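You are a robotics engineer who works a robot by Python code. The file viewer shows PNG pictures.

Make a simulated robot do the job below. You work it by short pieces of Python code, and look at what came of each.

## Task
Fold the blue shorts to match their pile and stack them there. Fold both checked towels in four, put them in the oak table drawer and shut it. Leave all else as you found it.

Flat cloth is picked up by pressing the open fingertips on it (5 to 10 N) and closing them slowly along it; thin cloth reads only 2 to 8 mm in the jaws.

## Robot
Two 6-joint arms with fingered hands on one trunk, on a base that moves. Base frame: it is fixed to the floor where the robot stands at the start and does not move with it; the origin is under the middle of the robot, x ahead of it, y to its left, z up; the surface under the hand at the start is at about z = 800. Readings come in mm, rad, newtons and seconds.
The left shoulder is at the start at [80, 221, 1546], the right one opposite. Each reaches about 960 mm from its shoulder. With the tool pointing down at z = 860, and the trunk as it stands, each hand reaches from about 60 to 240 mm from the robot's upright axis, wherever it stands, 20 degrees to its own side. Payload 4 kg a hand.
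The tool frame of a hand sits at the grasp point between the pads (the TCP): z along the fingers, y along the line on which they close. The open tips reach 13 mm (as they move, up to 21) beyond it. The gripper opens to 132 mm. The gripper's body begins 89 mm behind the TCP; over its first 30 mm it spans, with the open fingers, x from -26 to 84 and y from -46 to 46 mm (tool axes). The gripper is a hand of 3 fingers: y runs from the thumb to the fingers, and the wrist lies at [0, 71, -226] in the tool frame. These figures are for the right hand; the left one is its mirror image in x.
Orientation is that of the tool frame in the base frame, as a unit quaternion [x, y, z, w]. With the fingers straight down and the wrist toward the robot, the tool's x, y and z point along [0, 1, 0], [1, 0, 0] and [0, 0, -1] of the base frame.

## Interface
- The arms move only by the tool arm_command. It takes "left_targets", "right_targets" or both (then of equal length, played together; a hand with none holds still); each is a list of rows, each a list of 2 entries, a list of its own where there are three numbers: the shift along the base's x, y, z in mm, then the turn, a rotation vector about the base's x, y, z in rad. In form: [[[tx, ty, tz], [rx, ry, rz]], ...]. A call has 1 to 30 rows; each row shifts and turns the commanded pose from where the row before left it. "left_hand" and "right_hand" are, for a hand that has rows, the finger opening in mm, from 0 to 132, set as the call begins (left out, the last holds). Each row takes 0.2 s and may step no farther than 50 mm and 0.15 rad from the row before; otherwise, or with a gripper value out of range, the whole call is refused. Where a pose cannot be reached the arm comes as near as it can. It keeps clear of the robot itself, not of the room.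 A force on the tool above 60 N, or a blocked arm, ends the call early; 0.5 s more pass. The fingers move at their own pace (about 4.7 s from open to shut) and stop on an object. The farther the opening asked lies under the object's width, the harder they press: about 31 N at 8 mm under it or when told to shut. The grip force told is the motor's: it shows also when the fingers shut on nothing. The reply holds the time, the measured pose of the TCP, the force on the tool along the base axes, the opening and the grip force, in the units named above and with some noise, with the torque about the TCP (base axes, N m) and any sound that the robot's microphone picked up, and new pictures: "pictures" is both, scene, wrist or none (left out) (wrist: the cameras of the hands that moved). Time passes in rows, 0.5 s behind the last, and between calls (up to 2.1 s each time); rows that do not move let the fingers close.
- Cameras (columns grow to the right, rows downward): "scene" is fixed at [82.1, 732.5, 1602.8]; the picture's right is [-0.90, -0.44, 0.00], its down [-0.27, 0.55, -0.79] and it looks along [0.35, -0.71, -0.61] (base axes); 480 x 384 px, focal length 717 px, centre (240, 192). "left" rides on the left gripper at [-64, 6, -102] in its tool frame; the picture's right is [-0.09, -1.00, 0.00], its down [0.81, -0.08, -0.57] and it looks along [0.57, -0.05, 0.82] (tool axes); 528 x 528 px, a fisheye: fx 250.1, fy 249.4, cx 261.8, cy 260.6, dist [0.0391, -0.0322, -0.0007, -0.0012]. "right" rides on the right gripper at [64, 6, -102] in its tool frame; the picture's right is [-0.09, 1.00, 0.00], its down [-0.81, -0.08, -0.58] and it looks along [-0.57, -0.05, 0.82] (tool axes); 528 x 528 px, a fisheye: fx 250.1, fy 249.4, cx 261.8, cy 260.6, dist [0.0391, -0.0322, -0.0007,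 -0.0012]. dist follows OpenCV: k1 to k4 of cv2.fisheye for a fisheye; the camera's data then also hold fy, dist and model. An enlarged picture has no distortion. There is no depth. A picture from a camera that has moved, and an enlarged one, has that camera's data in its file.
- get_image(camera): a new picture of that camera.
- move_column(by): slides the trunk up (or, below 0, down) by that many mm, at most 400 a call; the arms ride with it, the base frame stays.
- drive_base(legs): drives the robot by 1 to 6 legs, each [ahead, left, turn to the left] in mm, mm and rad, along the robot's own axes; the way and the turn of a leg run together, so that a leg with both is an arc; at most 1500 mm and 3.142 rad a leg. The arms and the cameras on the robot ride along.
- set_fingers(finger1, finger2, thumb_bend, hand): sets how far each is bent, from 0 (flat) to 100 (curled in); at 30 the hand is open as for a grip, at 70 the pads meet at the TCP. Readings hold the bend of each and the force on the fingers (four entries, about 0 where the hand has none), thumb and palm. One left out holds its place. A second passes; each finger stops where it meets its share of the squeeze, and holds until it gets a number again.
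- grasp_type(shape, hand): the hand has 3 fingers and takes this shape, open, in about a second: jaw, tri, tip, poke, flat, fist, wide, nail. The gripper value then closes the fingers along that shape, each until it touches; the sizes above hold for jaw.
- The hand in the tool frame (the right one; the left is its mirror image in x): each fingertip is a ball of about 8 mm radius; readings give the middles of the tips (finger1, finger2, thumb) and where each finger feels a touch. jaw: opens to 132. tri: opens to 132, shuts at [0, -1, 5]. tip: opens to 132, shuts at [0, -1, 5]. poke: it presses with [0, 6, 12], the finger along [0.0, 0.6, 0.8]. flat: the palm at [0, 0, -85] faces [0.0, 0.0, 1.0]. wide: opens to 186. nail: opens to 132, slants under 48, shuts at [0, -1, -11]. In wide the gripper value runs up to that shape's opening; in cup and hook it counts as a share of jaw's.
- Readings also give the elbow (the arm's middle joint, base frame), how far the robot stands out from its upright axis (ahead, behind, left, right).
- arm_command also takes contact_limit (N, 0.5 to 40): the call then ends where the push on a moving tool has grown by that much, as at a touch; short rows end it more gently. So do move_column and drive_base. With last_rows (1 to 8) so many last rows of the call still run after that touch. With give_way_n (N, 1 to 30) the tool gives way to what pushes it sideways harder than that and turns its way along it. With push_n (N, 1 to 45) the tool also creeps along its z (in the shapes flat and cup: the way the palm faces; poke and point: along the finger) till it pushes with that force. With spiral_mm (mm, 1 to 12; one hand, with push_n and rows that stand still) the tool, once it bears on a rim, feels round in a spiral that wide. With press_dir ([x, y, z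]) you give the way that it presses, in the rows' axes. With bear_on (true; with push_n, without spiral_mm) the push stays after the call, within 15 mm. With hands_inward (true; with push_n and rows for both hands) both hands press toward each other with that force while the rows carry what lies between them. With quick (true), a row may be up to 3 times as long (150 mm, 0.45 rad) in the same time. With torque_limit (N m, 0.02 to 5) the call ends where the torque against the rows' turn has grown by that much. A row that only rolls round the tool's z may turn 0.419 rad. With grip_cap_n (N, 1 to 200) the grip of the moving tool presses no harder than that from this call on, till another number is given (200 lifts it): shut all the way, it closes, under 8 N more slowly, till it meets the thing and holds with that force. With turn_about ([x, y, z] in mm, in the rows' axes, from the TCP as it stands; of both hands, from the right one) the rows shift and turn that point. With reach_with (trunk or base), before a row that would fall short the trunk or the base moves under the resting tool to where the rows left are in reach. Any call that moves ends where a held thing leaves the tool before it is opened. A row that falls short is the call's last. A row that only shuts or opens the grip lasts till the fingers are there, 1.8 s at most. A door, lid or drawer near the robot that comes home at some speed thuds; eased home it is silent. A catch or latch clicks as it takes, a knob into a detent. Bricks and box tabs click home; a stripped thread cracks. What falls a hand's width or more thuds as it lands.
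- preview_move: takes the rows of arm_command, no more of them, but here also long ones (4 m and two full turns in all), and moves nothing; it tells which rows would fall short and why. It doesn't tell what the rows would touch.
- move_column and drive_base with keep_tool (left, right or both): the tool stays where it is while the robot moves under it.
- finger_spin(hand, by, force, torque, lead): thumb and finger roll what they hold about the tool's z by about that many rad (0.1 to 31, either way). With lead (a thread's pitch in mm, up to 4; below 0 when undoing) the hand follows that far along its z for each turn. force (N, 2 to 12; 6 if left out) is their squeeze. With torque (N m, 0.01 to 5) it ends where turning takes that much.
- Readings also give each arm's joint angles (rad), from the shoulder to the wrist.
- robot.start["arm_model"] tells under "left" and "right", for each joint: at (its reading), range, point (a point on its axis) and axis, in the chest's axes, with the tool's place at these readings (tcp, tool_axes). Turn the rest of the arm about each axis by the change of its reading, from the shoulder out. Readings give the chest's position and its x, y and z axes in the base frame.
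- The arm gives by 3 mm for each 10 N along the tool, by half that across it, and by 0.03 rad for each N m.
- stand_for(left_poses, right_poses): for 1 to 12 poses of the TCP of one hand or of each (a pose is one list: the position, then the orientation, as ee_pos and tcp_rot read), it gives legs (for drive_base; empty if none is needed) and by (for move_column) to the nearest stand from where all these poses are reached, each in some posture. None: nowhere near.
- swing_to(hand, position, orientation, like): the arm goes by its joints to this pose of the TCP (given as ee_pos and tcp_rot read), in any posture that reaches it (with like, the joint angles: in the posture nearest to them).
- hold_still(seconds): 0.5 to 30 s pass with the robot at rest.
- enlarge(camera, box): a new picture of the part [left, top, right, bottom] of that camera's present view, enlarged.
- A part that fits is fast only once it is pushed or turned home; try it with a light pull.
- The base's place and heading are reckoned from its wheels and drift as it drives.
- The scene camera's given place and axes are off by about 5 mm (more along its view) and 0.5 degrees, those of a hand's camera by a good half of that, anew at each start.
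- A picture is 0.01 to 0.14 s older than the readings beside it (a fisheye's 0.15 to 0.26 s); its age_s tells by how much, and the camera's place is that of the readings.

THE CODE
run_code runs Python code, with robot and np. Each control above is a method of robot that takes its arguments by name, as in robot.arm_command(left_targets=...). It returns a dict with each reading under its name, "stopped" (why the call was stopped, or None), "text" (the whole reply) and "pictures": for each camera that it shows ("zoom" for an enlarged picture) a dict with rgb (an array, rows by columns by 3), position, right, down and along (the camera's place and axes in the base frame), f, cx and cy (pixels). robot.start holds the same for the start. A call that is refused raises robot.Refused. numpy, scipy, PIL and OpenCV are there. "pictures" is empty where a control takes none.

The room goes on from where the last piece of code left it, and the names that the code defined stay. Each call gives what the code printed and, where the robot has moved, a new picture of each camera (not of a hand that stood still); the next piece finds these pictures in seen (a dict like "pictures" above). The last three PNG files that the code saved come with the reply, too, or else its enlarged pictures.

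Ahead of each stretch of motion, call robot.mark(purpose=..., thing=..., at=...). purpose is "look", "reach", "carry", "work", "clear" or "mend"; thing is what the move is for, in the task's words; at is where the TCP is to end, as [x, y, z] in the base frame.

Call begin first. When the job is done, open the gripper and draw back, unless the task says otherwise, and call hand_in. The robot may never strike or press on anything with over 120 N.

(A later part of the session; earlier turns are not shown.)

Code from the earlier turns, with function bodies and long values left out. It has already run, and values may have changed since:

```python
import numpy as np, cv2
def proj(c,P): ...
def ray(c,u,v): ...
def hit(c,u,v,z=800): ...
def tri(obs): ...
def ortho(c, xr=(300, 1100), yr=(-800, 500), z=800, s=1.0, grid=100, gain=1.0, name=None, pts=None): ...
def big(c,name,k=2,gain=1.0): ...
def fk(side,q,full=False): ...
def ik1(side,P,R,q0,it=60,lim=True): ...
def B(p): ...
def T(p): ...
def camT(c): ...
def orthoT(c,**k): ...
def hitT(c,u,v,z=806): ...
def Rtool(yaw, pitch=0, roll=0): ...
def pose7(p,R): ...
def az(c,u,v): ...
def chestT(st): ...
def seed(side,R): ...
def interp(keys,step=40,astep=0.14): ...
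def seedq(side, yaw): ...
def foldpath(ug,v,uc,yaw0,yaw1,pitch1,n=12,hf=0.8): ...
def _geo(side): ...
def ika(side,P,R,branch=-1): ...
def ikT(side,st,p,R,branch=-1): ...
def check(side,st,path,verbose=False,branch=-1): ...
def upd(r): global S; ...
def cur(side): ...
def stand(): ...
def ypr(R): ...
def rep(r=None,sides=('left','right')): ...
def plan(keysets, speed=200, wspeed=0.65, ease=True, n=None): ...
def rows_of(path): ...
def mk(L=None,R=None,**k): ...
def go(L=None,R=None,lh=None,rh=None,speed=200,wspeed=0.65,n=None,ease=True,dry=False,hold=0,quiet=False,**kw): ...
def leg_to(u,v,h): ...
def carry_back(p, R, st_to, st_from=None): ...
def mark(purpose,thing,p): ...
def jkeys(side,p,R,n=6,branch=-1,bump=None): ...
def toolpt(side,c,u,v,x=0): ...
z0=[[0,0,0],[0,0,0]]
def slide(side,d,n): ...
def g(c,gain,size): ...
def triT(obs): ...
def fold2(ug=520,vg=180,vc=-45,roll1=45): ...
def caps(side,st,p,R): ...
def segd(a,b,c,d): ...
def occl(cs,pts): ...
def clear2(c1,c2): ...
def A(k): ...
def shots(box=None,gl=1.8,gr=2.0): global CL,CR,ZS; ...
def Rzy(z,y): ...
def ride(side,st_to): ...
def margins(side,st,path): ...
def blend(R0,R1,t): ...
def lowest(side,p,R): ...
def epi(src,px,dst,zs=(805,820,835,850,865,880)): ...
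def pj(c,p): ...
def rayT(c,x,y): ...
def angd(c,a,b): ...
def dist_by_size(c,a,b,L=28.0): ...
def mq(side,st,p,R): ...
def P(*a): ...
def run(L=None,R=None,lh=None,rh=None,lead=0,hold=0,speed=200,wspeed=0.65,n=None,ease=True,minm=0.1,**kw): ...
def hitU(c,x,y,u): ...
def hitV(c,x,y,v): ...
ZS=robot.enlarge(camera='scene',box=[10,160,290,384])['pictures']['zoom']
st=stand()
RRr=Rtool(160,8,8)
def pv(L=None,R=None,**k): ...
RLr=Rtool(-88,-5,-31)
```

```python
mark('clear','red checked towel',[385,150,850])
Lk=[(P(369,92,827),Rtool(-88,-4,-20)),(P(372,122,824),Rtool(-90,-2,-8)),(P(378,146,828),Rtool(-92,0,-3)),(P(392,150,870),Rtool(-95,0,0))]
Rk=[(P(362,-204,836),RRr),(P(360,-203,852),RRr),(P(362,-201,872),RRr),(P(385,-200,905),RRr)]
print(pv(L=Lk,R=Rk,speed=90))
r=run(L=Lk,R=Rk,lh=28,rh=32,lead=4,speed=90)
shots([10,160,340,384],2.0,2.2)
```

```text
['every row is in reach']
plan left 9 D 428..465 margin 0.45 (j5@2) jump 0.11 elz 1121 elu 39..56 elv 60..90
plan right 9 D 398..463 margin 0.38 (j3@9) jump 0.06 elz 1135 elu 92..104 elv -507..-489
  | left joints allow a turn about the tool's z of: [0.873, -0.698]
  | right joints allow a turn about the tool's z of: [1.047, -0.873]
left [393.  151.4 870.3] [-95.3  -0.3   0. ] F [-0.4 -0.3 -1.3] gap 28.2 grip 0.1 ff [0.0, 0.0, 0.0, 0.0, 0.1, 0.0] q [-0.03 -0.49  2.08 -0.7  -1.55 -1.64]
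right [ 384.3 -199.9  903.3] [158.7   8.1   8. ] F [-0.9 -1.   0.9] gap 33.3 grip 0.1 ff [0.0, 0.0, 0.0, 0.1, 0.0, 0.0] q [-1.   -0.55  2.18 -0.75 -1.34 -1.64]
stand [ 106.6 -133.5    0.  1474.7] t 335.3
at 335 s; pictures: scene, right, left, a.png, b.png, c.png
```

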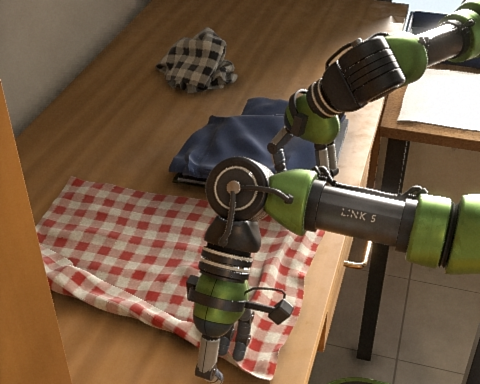

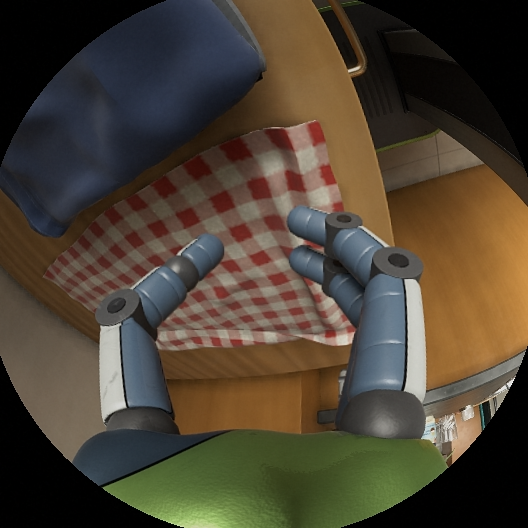

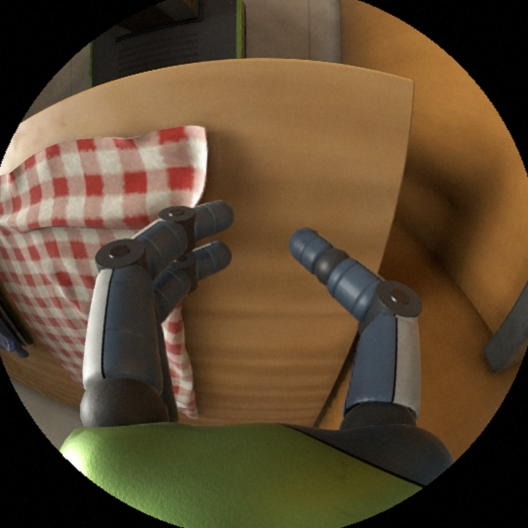

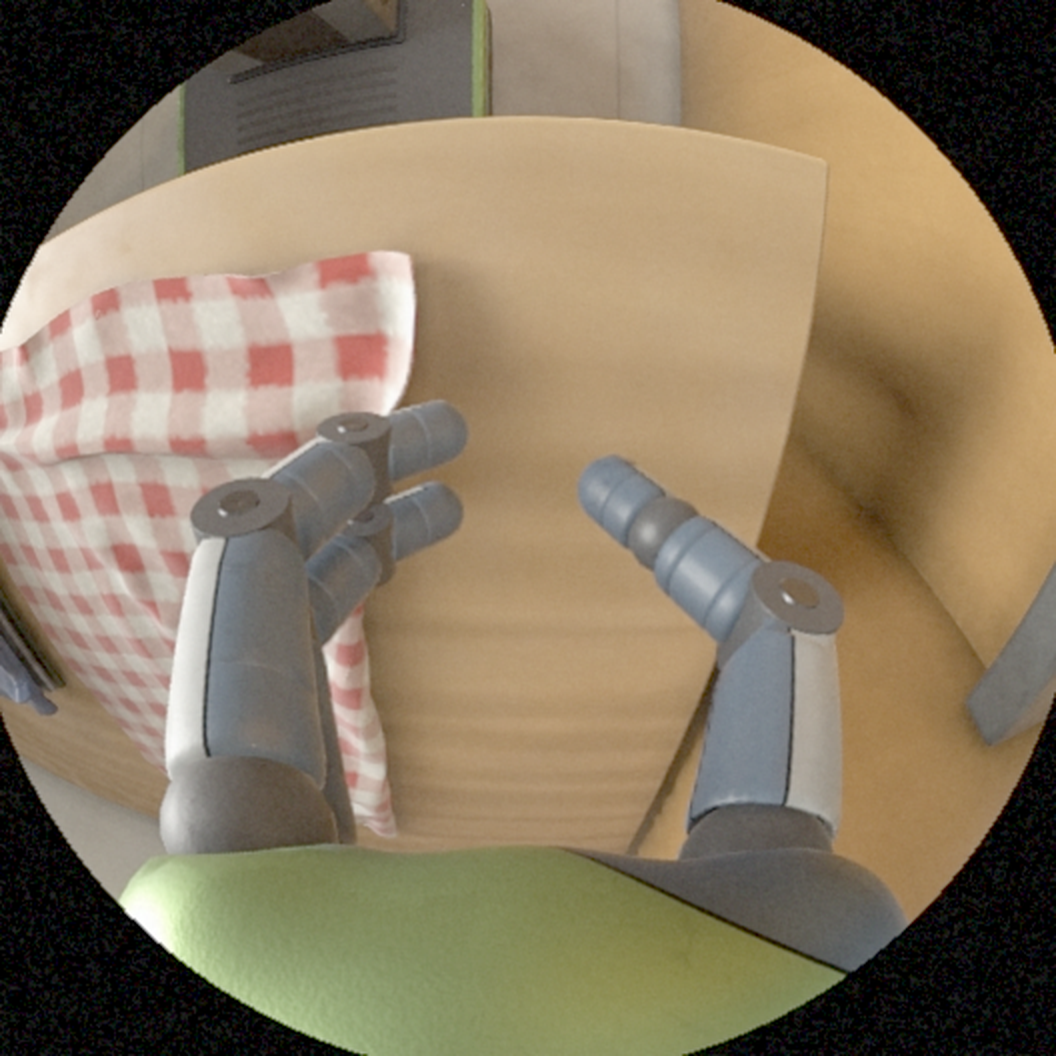

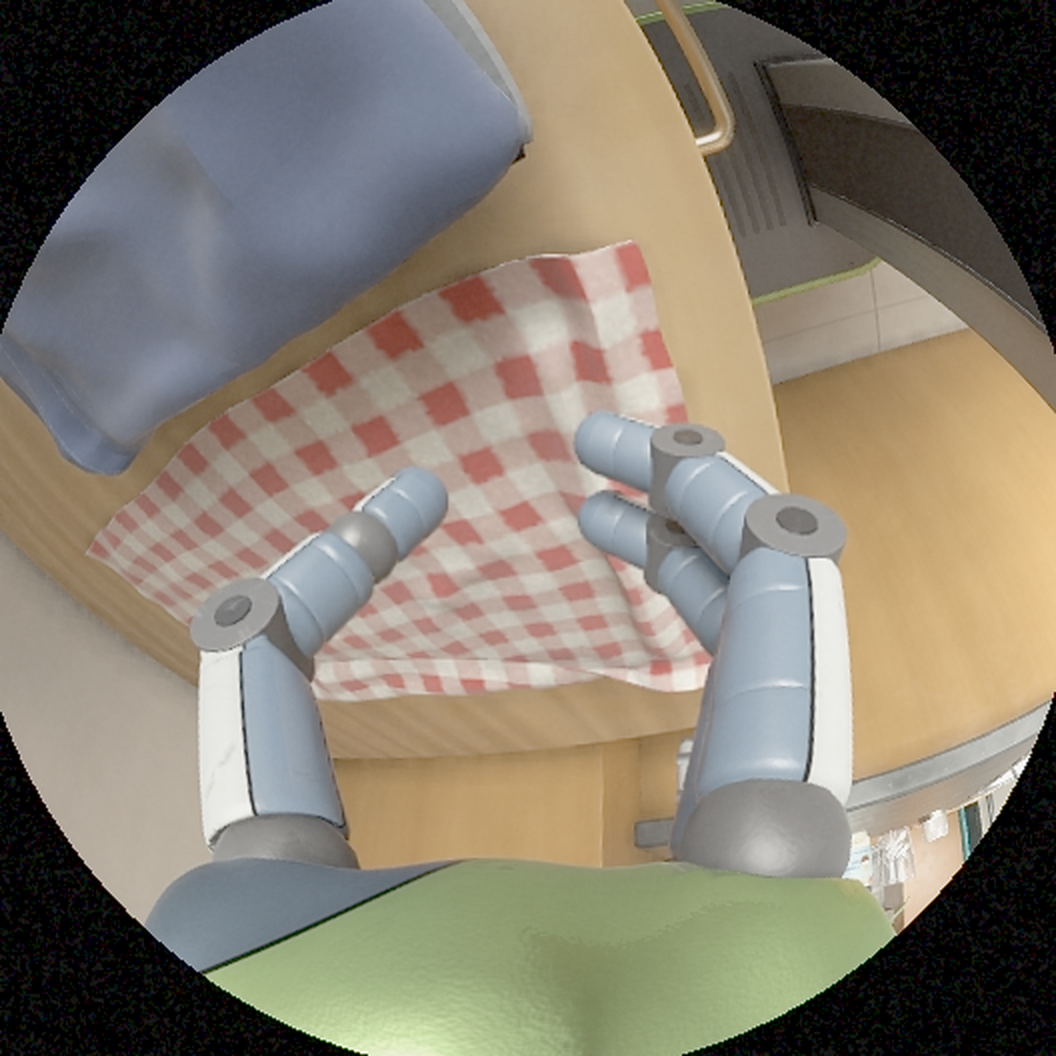

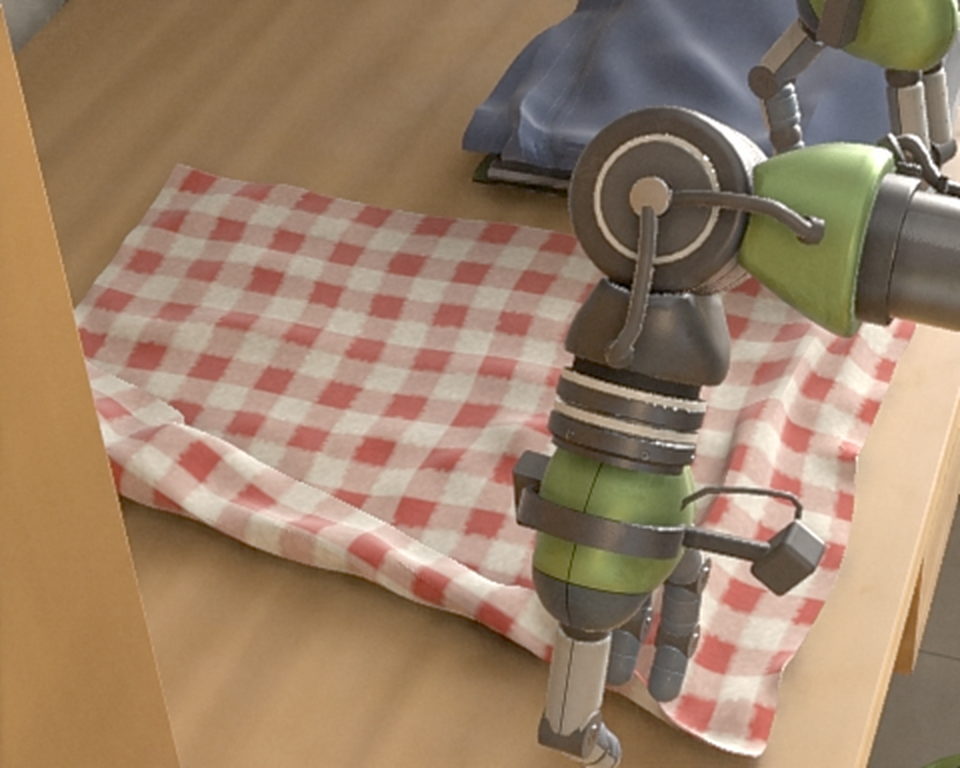

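```python
print(np.round(hitT(ZS,178/2,164/2,803)))
mark('reach','red checked towel',[735,-5,820])
RLf=Rtool(-105,6,0); RRf=Rtool(174,2,3)
Lk=[(P(520,100,900),Rtool(-100,4,0)),(P(722,2,872),RLf)]
Rk=[(P(560,-205,915),Rtool(166,6,5)),(P(790,-217,866),RRf)]
pa=mk(L=Lk,R=Rk); print([round(clear2(caps('left',st,*a),caps('right',st,*b))) for a,b in zip(pa['left'],pa['right'])]); print(pv(L=Lk,R=Rk))
r=run(L=Lk,R=Rk,lh=42,speed=200)
shots([10,160,340,384],2.0,2.2)
```

```text
[ 822. -242.  803.]
[190, 187, 177, 164, 151, 138, 126, 114, 101, 89, 75, 62, 55]
['every row is in reach']
plan left 12 D 429..642 margin 0.34 (j5@6) jump 0.17 elz 1098 elu 45..354 elv 34..96
plan right 12 D 399..666 margin 0.36 (j6@12) jump 0.21 elz 1097 elu 90..385 elv -490..-304
  | left joints allow a turn about the tool's z of: [1.396, -4.712]
  | right joints allow a turn about the tool's z of: [1.222, -0.175]
left [722.3   1.1 871.8] [-104.9    6.     0.2] F [ 0.2  0.2 -0.9] gap 41.5 grip 0.2 ff [0.0, 0.0, 0.0, 0.0, 0.1, 0.0] q [-0.31  0.37  1.18 -0.74 -1.51 -1.46]
right [ 790.  -217.3  865.7] [174.    1.6   3.1] F [-0.2 -0.8  0.9] gap 33.3 grip 0.0 ff [0.1, 0.0, 0.1, 0.1, 0.0, 0.0] q [-0.25  0.46  1.04 -0.27 -0.81 -2.65]
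stand [ 106.6 -133.5    0.  1474.7] t 338.3
at 338 s; pictures: scene, right, left, a.png, b.png, c.png
```

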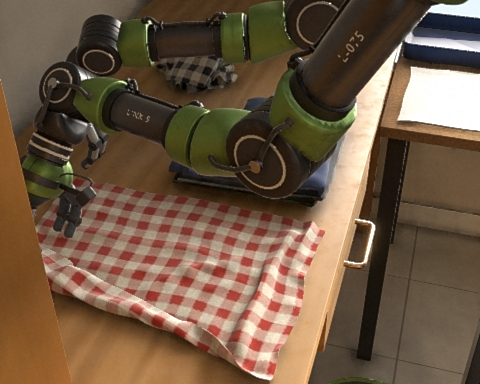

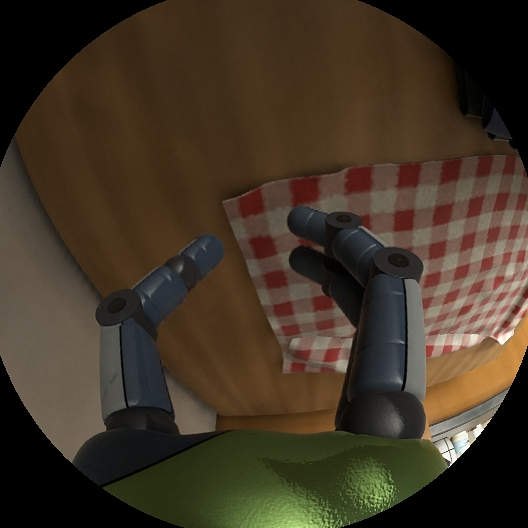

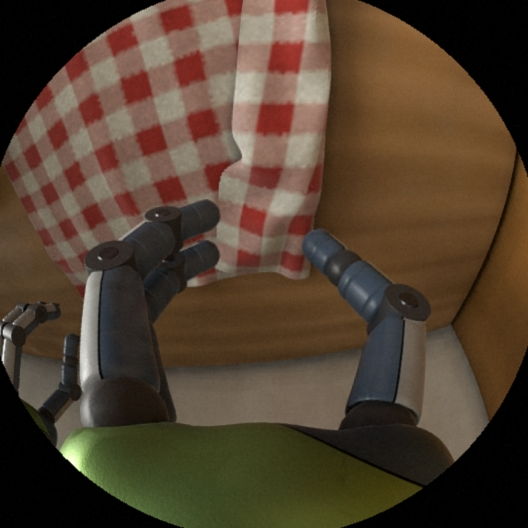

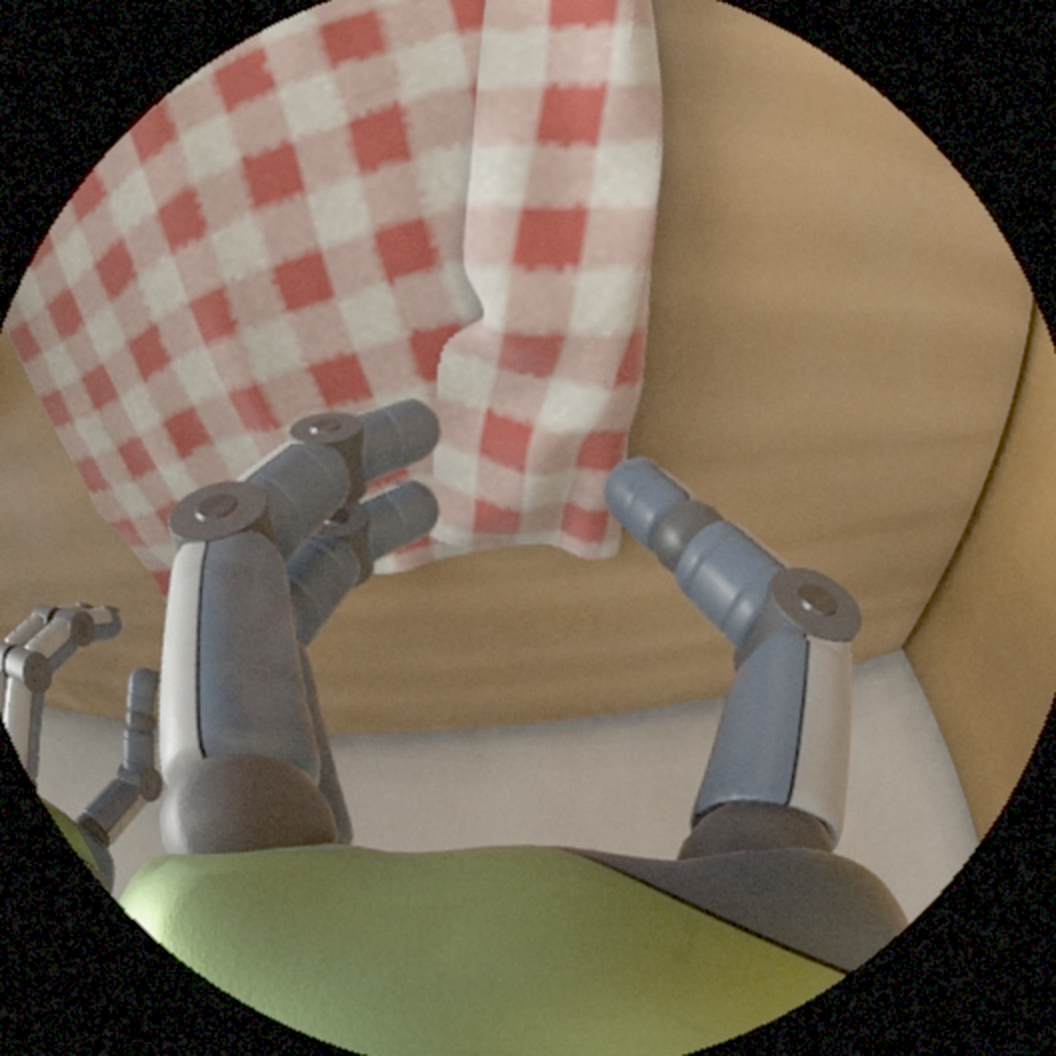

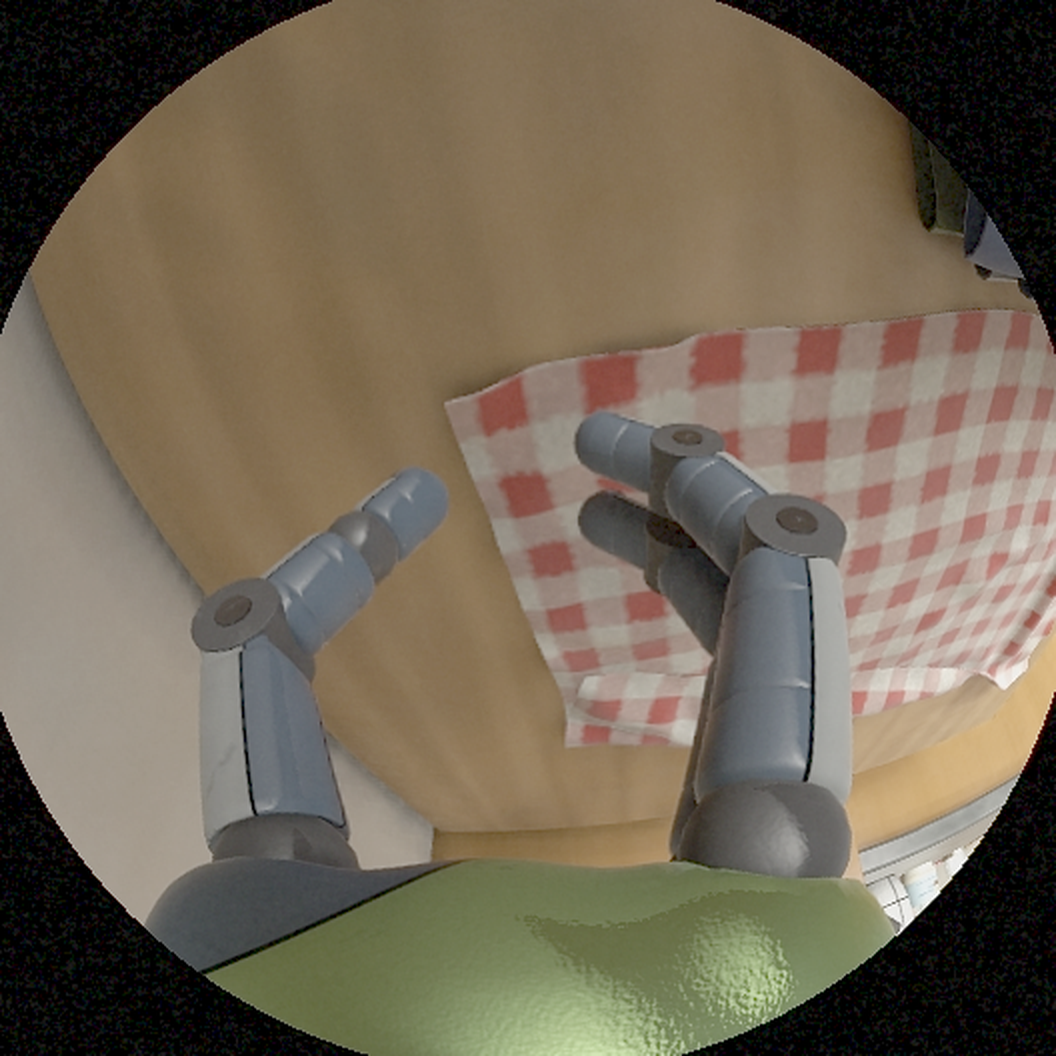

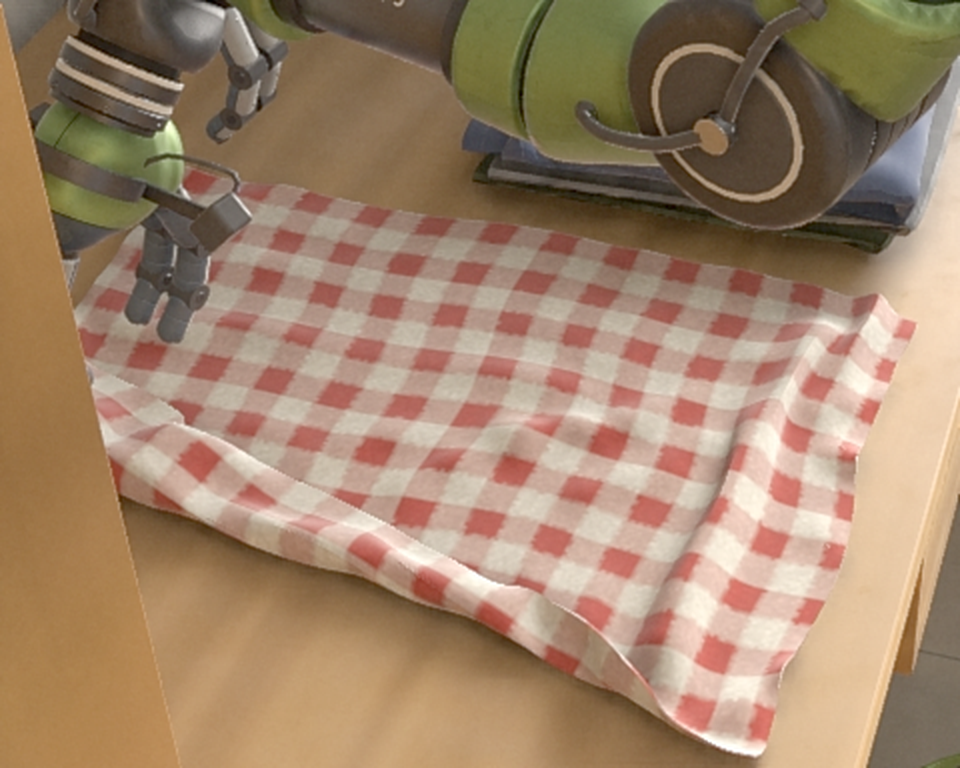

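```python
Z1=robot.enlarge(camera='left',box=[170,100,360,290])['pictures']['zoom']; big(Z1,'a.png',2,1.9)
Z2=robot.enlarge(camera='right',box=[265,305,365,405])['pictures']['zoom']; big(Z2,'b.png',2,2.0)
Z3=robot.enlarge(camera='right',box=[410,290,528,390])['pictures']['zoom']; big(Z3,'c.png',2,2.0)
```

```text
at 338 s; pictures: a.png, b.png, c.png
```

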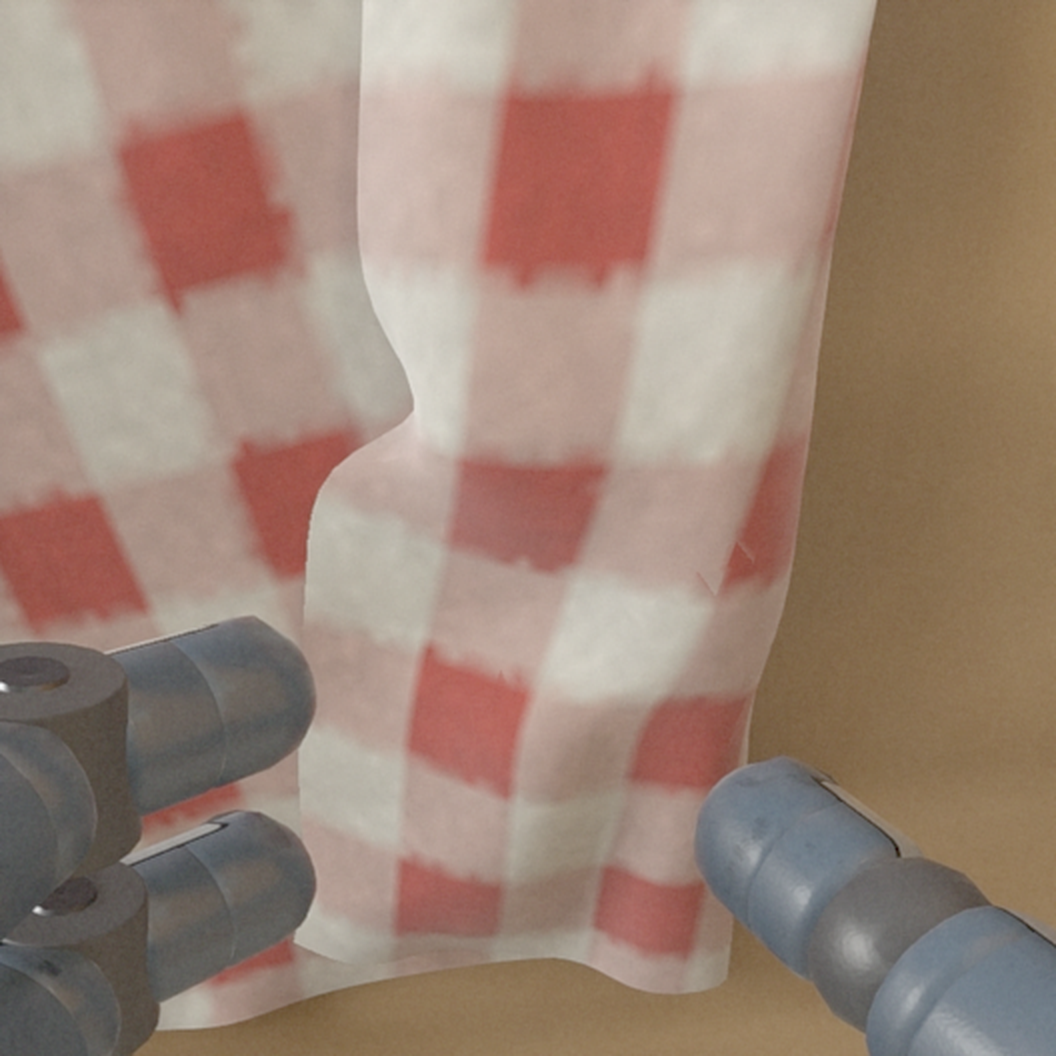

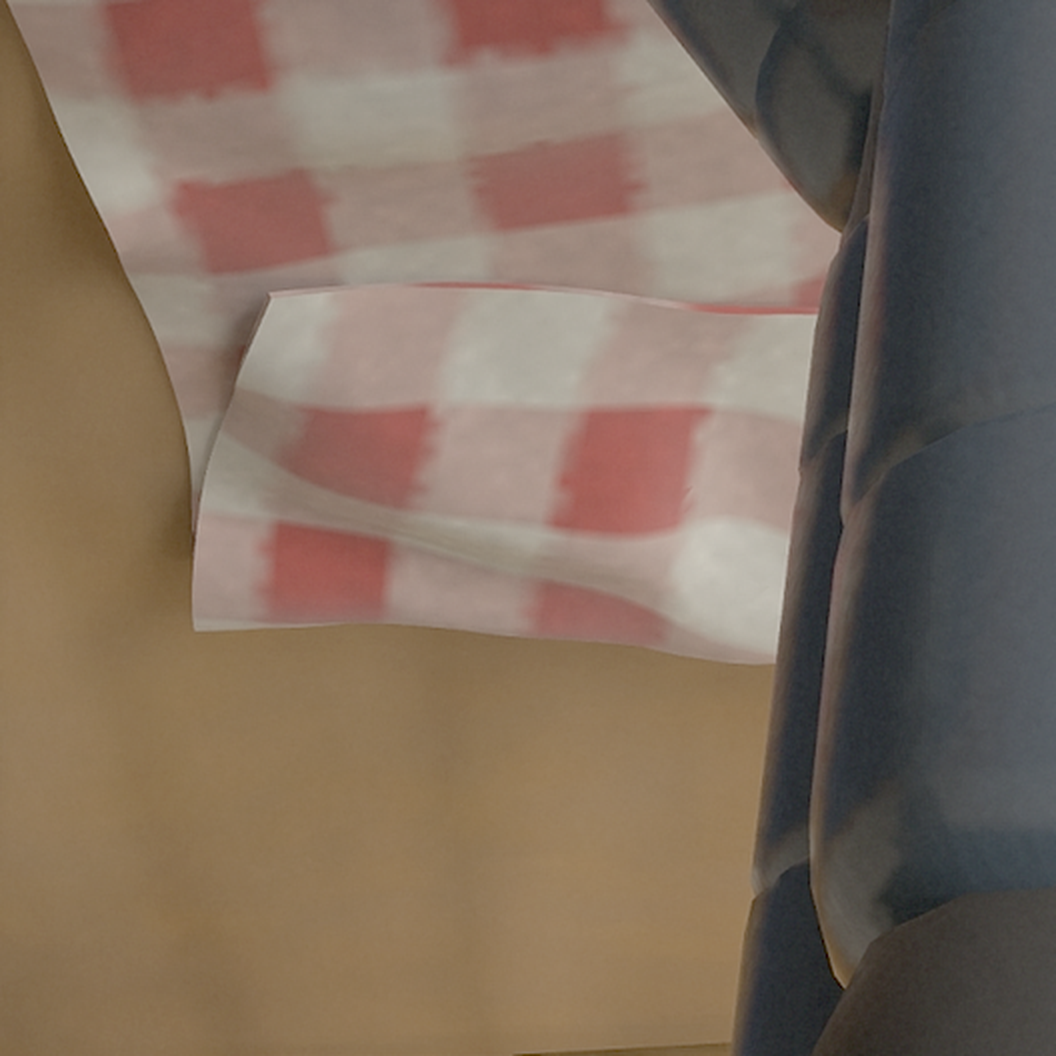

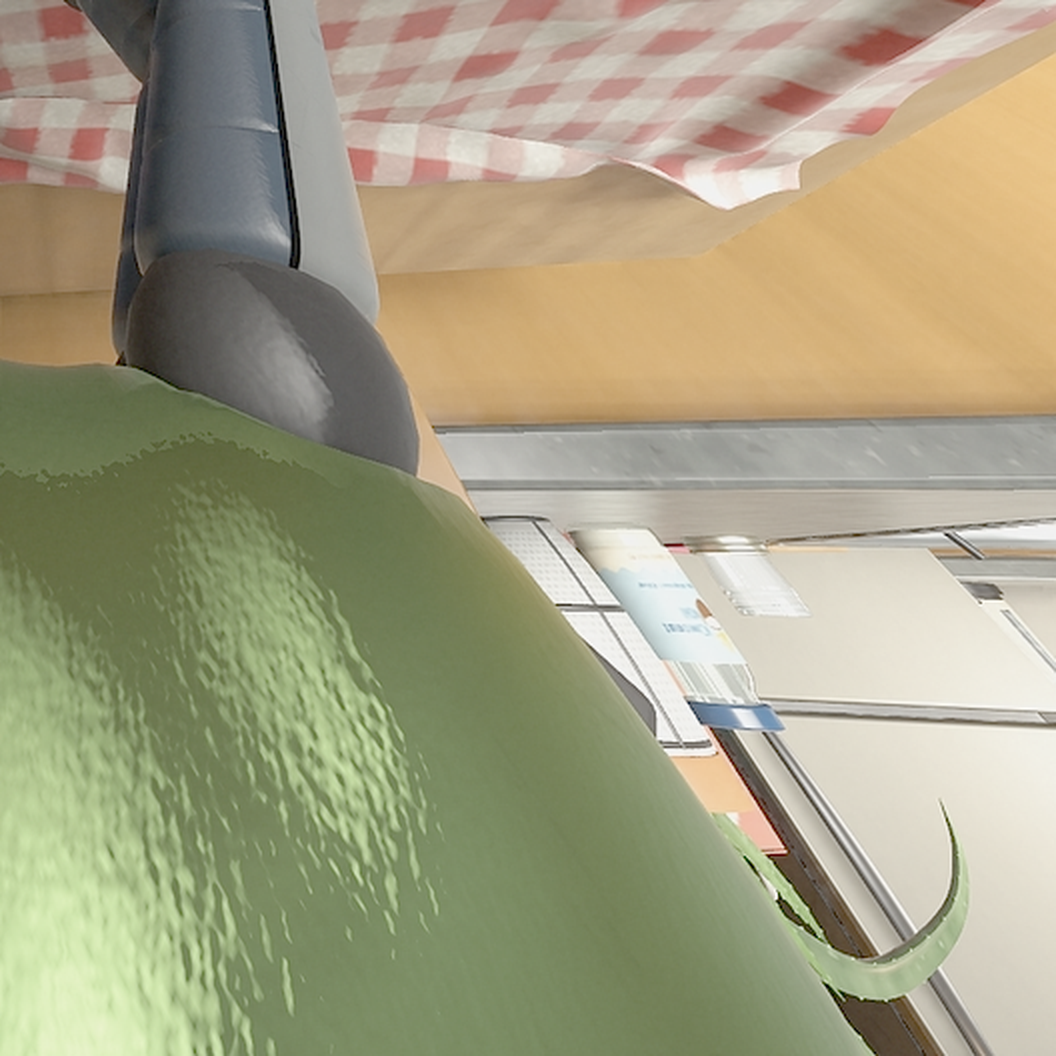

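```python
pts={'t1':((297,945),(270,292)),'edge 1':((300,815),(470,288)),'edge 2':((302,735),(612,296)),'edge 3':((305,618),(738,312)),
'redA in-near':((400,857),(432,408)),'redB far':((410,748),(588,410)),'redB near':((428,647),(710,408)),'redB out':((528,688),(678,530)),'redC':((697,880),(385,615)),'foldend':((726,985),(195,630))}
for k,(a,b) in pts.items(): print(k,*triT([(Z1,a[0]/2,a[1]/2),(Z2,b[0]/2,b[1]/2)]))
print('kink',*triT([(Z1,413/2,412/2),(ZS,183/2,422/2)]))
print('red near',*triT([(Z1,580/2,180/2),(ZS,197/2,459/2)]))
print('t2',np.round(hitT(CR,445/2,403/2,803),1), np.round(hitT(CR,560/2,690/2,803),1),np.round(hitT(CR,800/2,325/2,803),1))
```

```text
t1 [789.9 -48.3 804.6] [0.4 0.4]
edge 1 [763.4 -40.  801. ] [1.2 1.2]
edge 2 [745.8 -34.9 801.6] [0.2 0.2]
edge 3 [727.7 -28.1 800.5] [2.1 2.1]
redA in-near [770.8 -23.1 807.7] [1. 1.]
redB far [749.8 -16.4 806.2] [1.1 1.1]
redB near [733.   -9.9 803.9] [0.9 0.9]
redB out [738.9   5.1 812.5] [1.6 1.6]
redC [782.4  28.3 810.6] [0.2 0.2]
foldend [811.8  32.5 808.7] [0. 0.]
kink [690.   -2.  827.2] [0.2 0.2]
red near [670.5  20.3 826. ] [0.2 0.2]
t2 [ 819.2 -218.7  803. ] [806.6 -33.6 803. ] [ 691.2 -229.   803. ]
at 338 s; pictures: none, as the robot has not moved
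```

```python
print('sq2',np.round(hitT(CR,610/2,378/2,803),1),np.round(hitT(ZS,255/2,198/2,803),1))
print('sq3',np.round(hitT(CR,718/2,357/2,803),1),np.round(hitT(ZS,313/2,203/2,803),1))
print('sq4',np.round(hitT(CR,818/2,351/2,803),1),np.round(hitT(ZS,372/2,214/2,803),1))
print('sq1',np.round(hitT(CR,503/2,405/2,803),1),np.round(hitT(ZS,195/2,181/2,803),1))
print('t2',triT([(CR,445/2,403/2),(ZS,178/2,164/2)]))
print([np.round(hitT(CR,x/2,y/2,803),1) for x,y in [(445,403),(475,475),(505,560),(535,630),(530,366),(600,353)]])
Z2=robot.enlarge(camera='right',box=[200,150,340,290])['pictures']['zoom']; big(Z2,'a.png',2,2.0)
```

```text
sq2 [ 761.2 -217.2  803. ] [ 757.7 -223.5  803. ]
sq3 [ 722.7 -219.8  803. ] [ 720.3 -229.4  803. ]
sq4 [ 683.1 -218.6  803. ] [ 680.1 -229.6  803. ]
sq1 [ 799.3 -213.7  803. ] [ 802.5 -228.9  803. ]
t2 (array([ 813. , -225.6,  817.4]), array([2.2, 2.2]))
[array([ 819.2, -218.7,  803. ]), array([ 816.3, -187. ,  803. ]), array([ 814.8, -141.7,  803. ]), array([810.7, -91.9, 803. ]), array([ 787.2, -226.3,  803. ]), array([ 763.4, -226.8,  803. ])]
at 338 s; pictures: a.png
```

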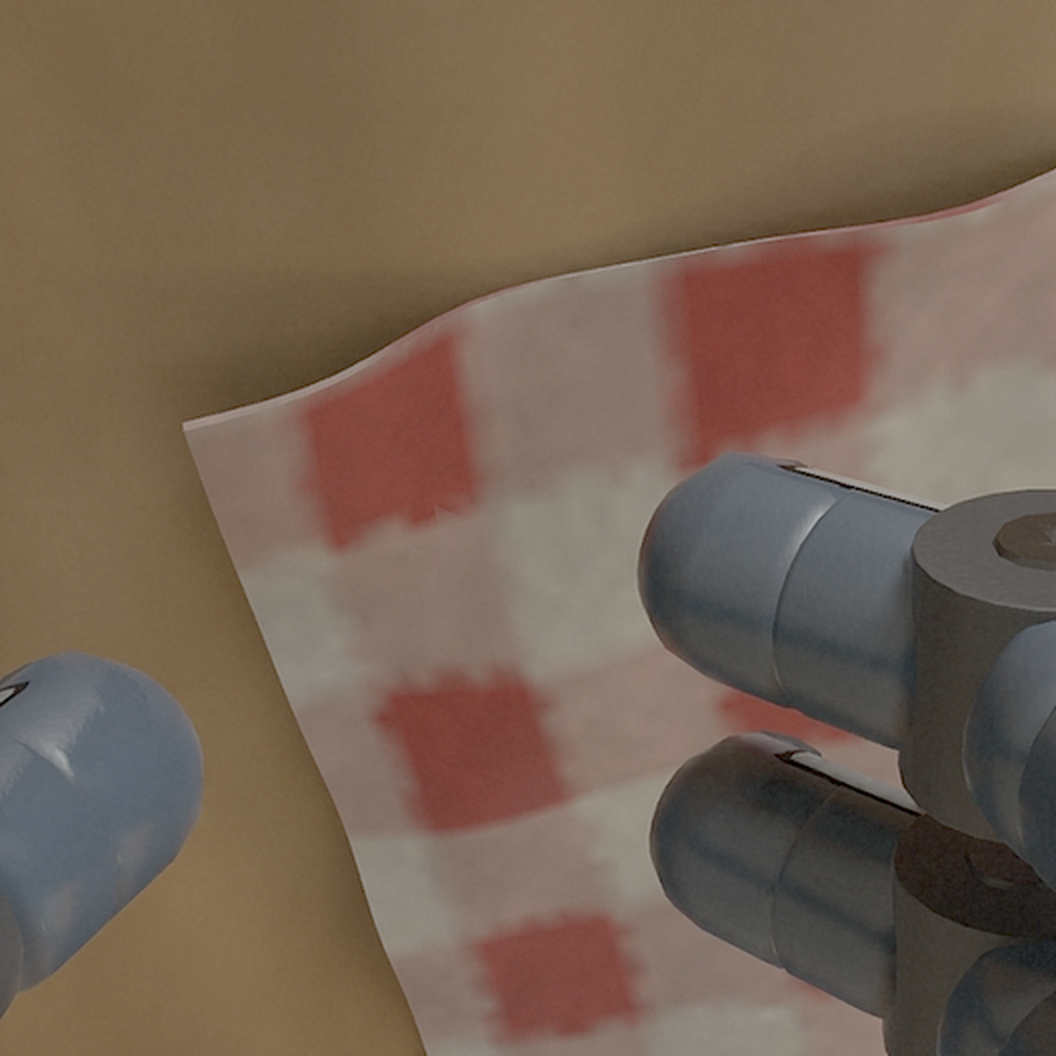

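```python
mark('reach','red checked towel',[802,-203,815])
r=run(R=[(P(802,-203,817.5),Rtool(176,1,1))],speed=90)
r=upd(robot.arm_command(right_targets=[z0]*4,push_n=6)); rep(r,['right'])
r=upd(robot.arm_command(right_targets=[z0]*7,right_hand=0,push_n=6)); rep(r,['right'])
shots([10,160,340,384],2.0,2.2)
Y=robot.enlarge(camera='right',box=[190,160,340,310])['pictures']['zoom']; big(Y,'c.png',2,2.2)
```

```text
plan right 4 D 667..710 margin 0.35 (j6@0) jump 0.15 elz 1160 elu 386..432 elv -304..-285
  | right joints allow a turn about the tool's z of: [0.349, -0.175]
right [ 803.4 -202.4  816.9] [176.3   1.4   0.8] F [-1.1 -0.4  0.7] gap 33.3 grip 0.0 ff [0.0, 0.0, 0.0, 0.0, 0.0, 0.0] q [-0.28  0.61  0.64 -0.4  -0.59 -2.53]
stand [ 106.6 -133.5    0.  1474.7] t 339.8
  | right joints allow a turn about the tool's z of: [0.349, -0.175]
right [ 803.7 -202.2  815. ] [176.3   1.1   0.8] F [-1.5 -0.3  6.6] gap 33.3 grip 0.0 ff [0.1, 0.0, 0.0, 0.0, 0.1, 0.0] q [-0.28  0.62  0.61 -0.41 -0.57 -2.52]
stand [ 106.6 -133.5    0.  1474.8] t 340.8
  | right joints allow a turn about the tool's z of: [0.349, -0.175]
right [ 804.2 -202.1  814.5] [176.3   1.3   0.7] F [-1.3 -0.2  6.5] gap 0.0 grip 31.3 ff [0.0, 0.0, 0.0, 0.1, 0.0, 0.0] q [-0.28  0.62  0.6  -0.41 -0.57 -2.52]
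stand [ 106.6 -133.5    0.  1474.7] t 344.6
at 345 s; pictures: scene, right, a.png, b.png, c.png
```

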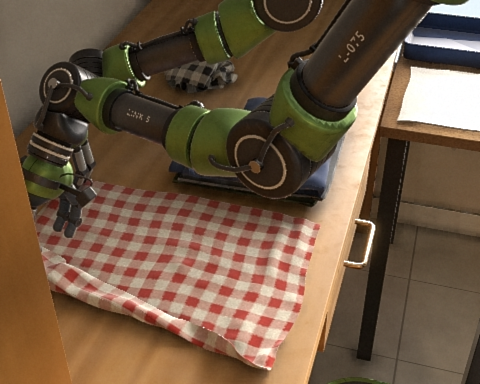

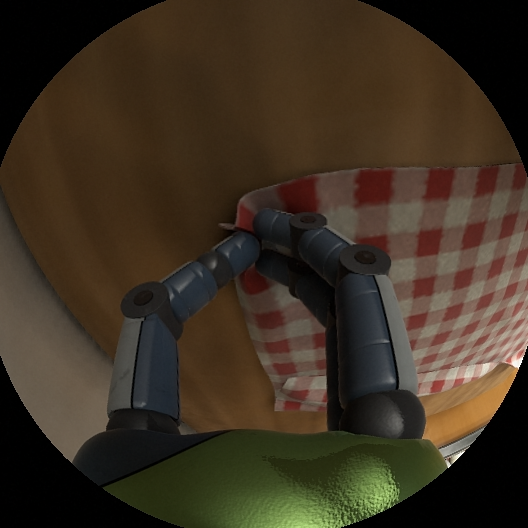

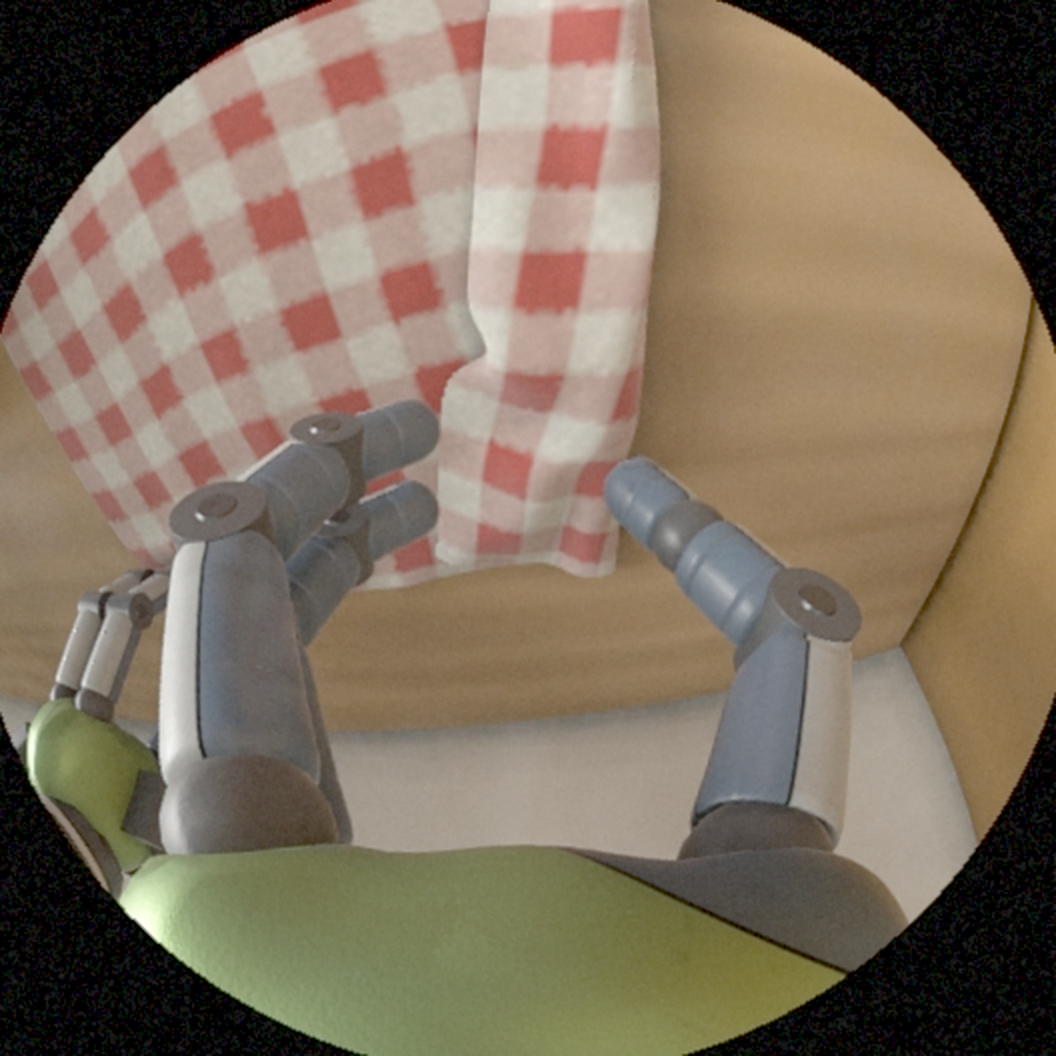

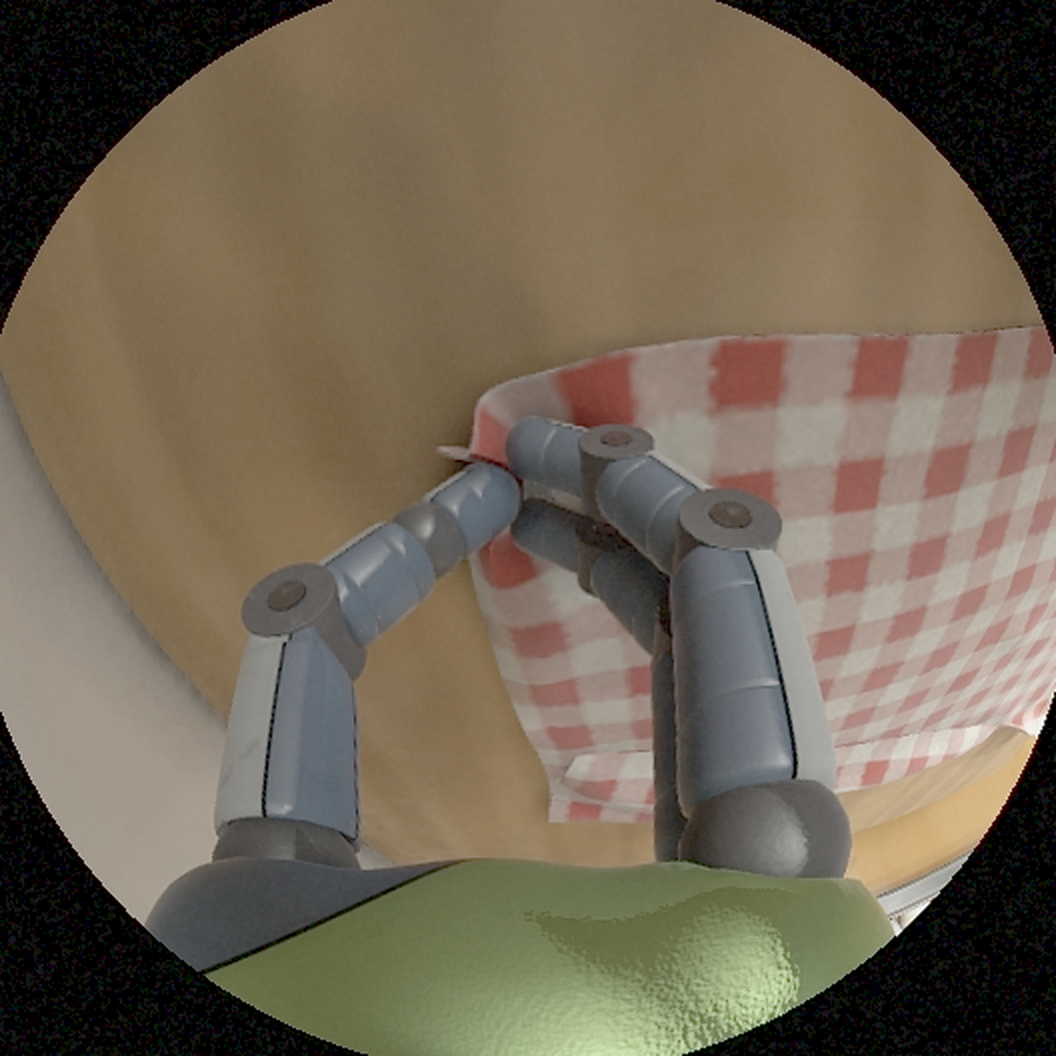

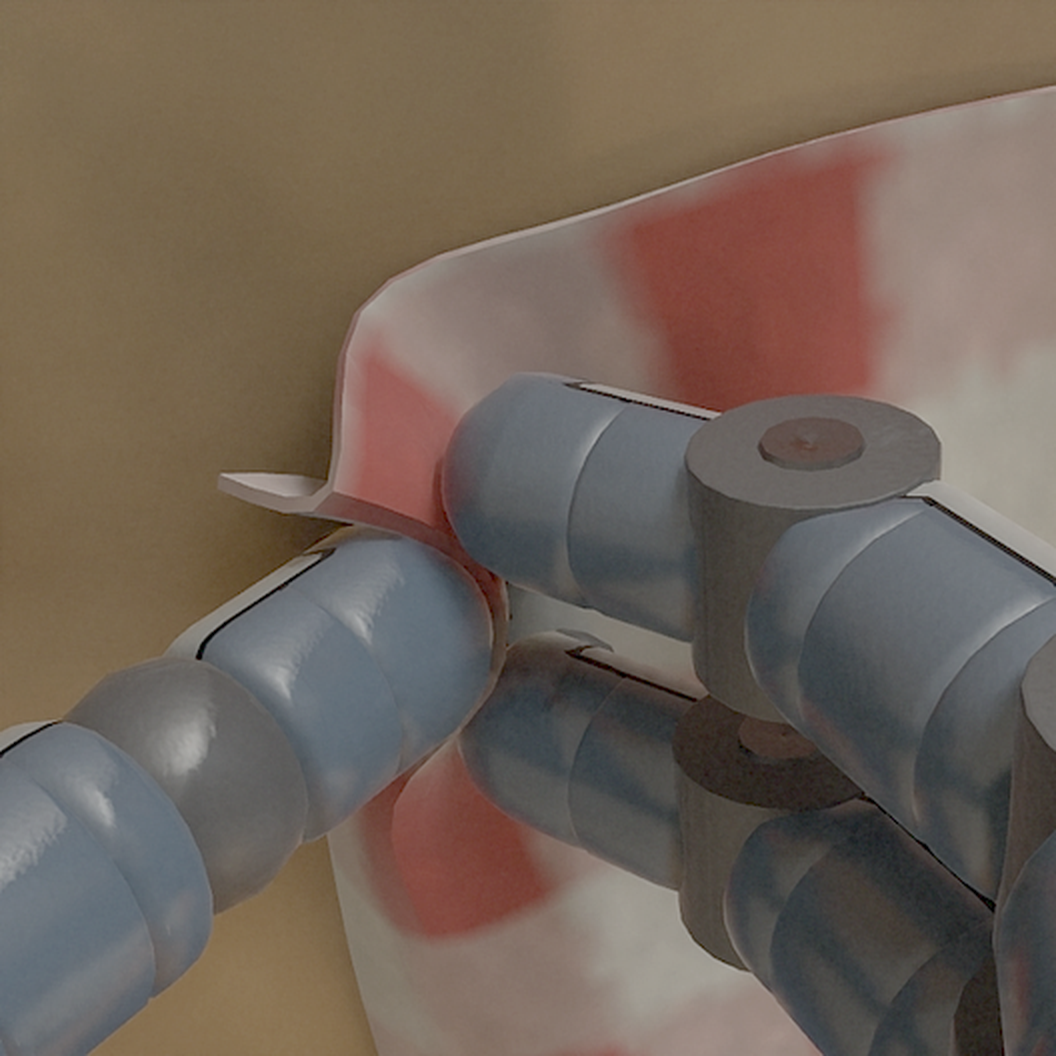

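```python
Z1=robot.enlarge(camera='left',box=[170,110,360,300])['pictures']['zoom']; big(Z1,'a.png',2,1.9)
big(ZS,'b.png',2,1.6)
for px in [(438,557),(440,470),(443,400),(485,355),(470,290),(478,150),(612,575),(635,440),(650,260)]: print(px,np.round(hitT(CL,px[0]/2,px[1]/2,805),1))
```

```text
(438, 557) [801.1 -48.7 805. ]
(440, 470) [754.2 -34.4 805. ]
(443, 400) [724.4 -25.3 805. ]
(485, 355) [710.3  -6.9 805. ]
(470, 290) [686.8  -7.  805. ]
(478, 150) [642.7   4.3 805. ]
(612, 575) [828.7  29.7 805. ]
(635, 440) [753.8  42.6 805. ]
(650, 260) [685.3  51.5 805. ]
at 345 s; pictures: a.png, b.png
```

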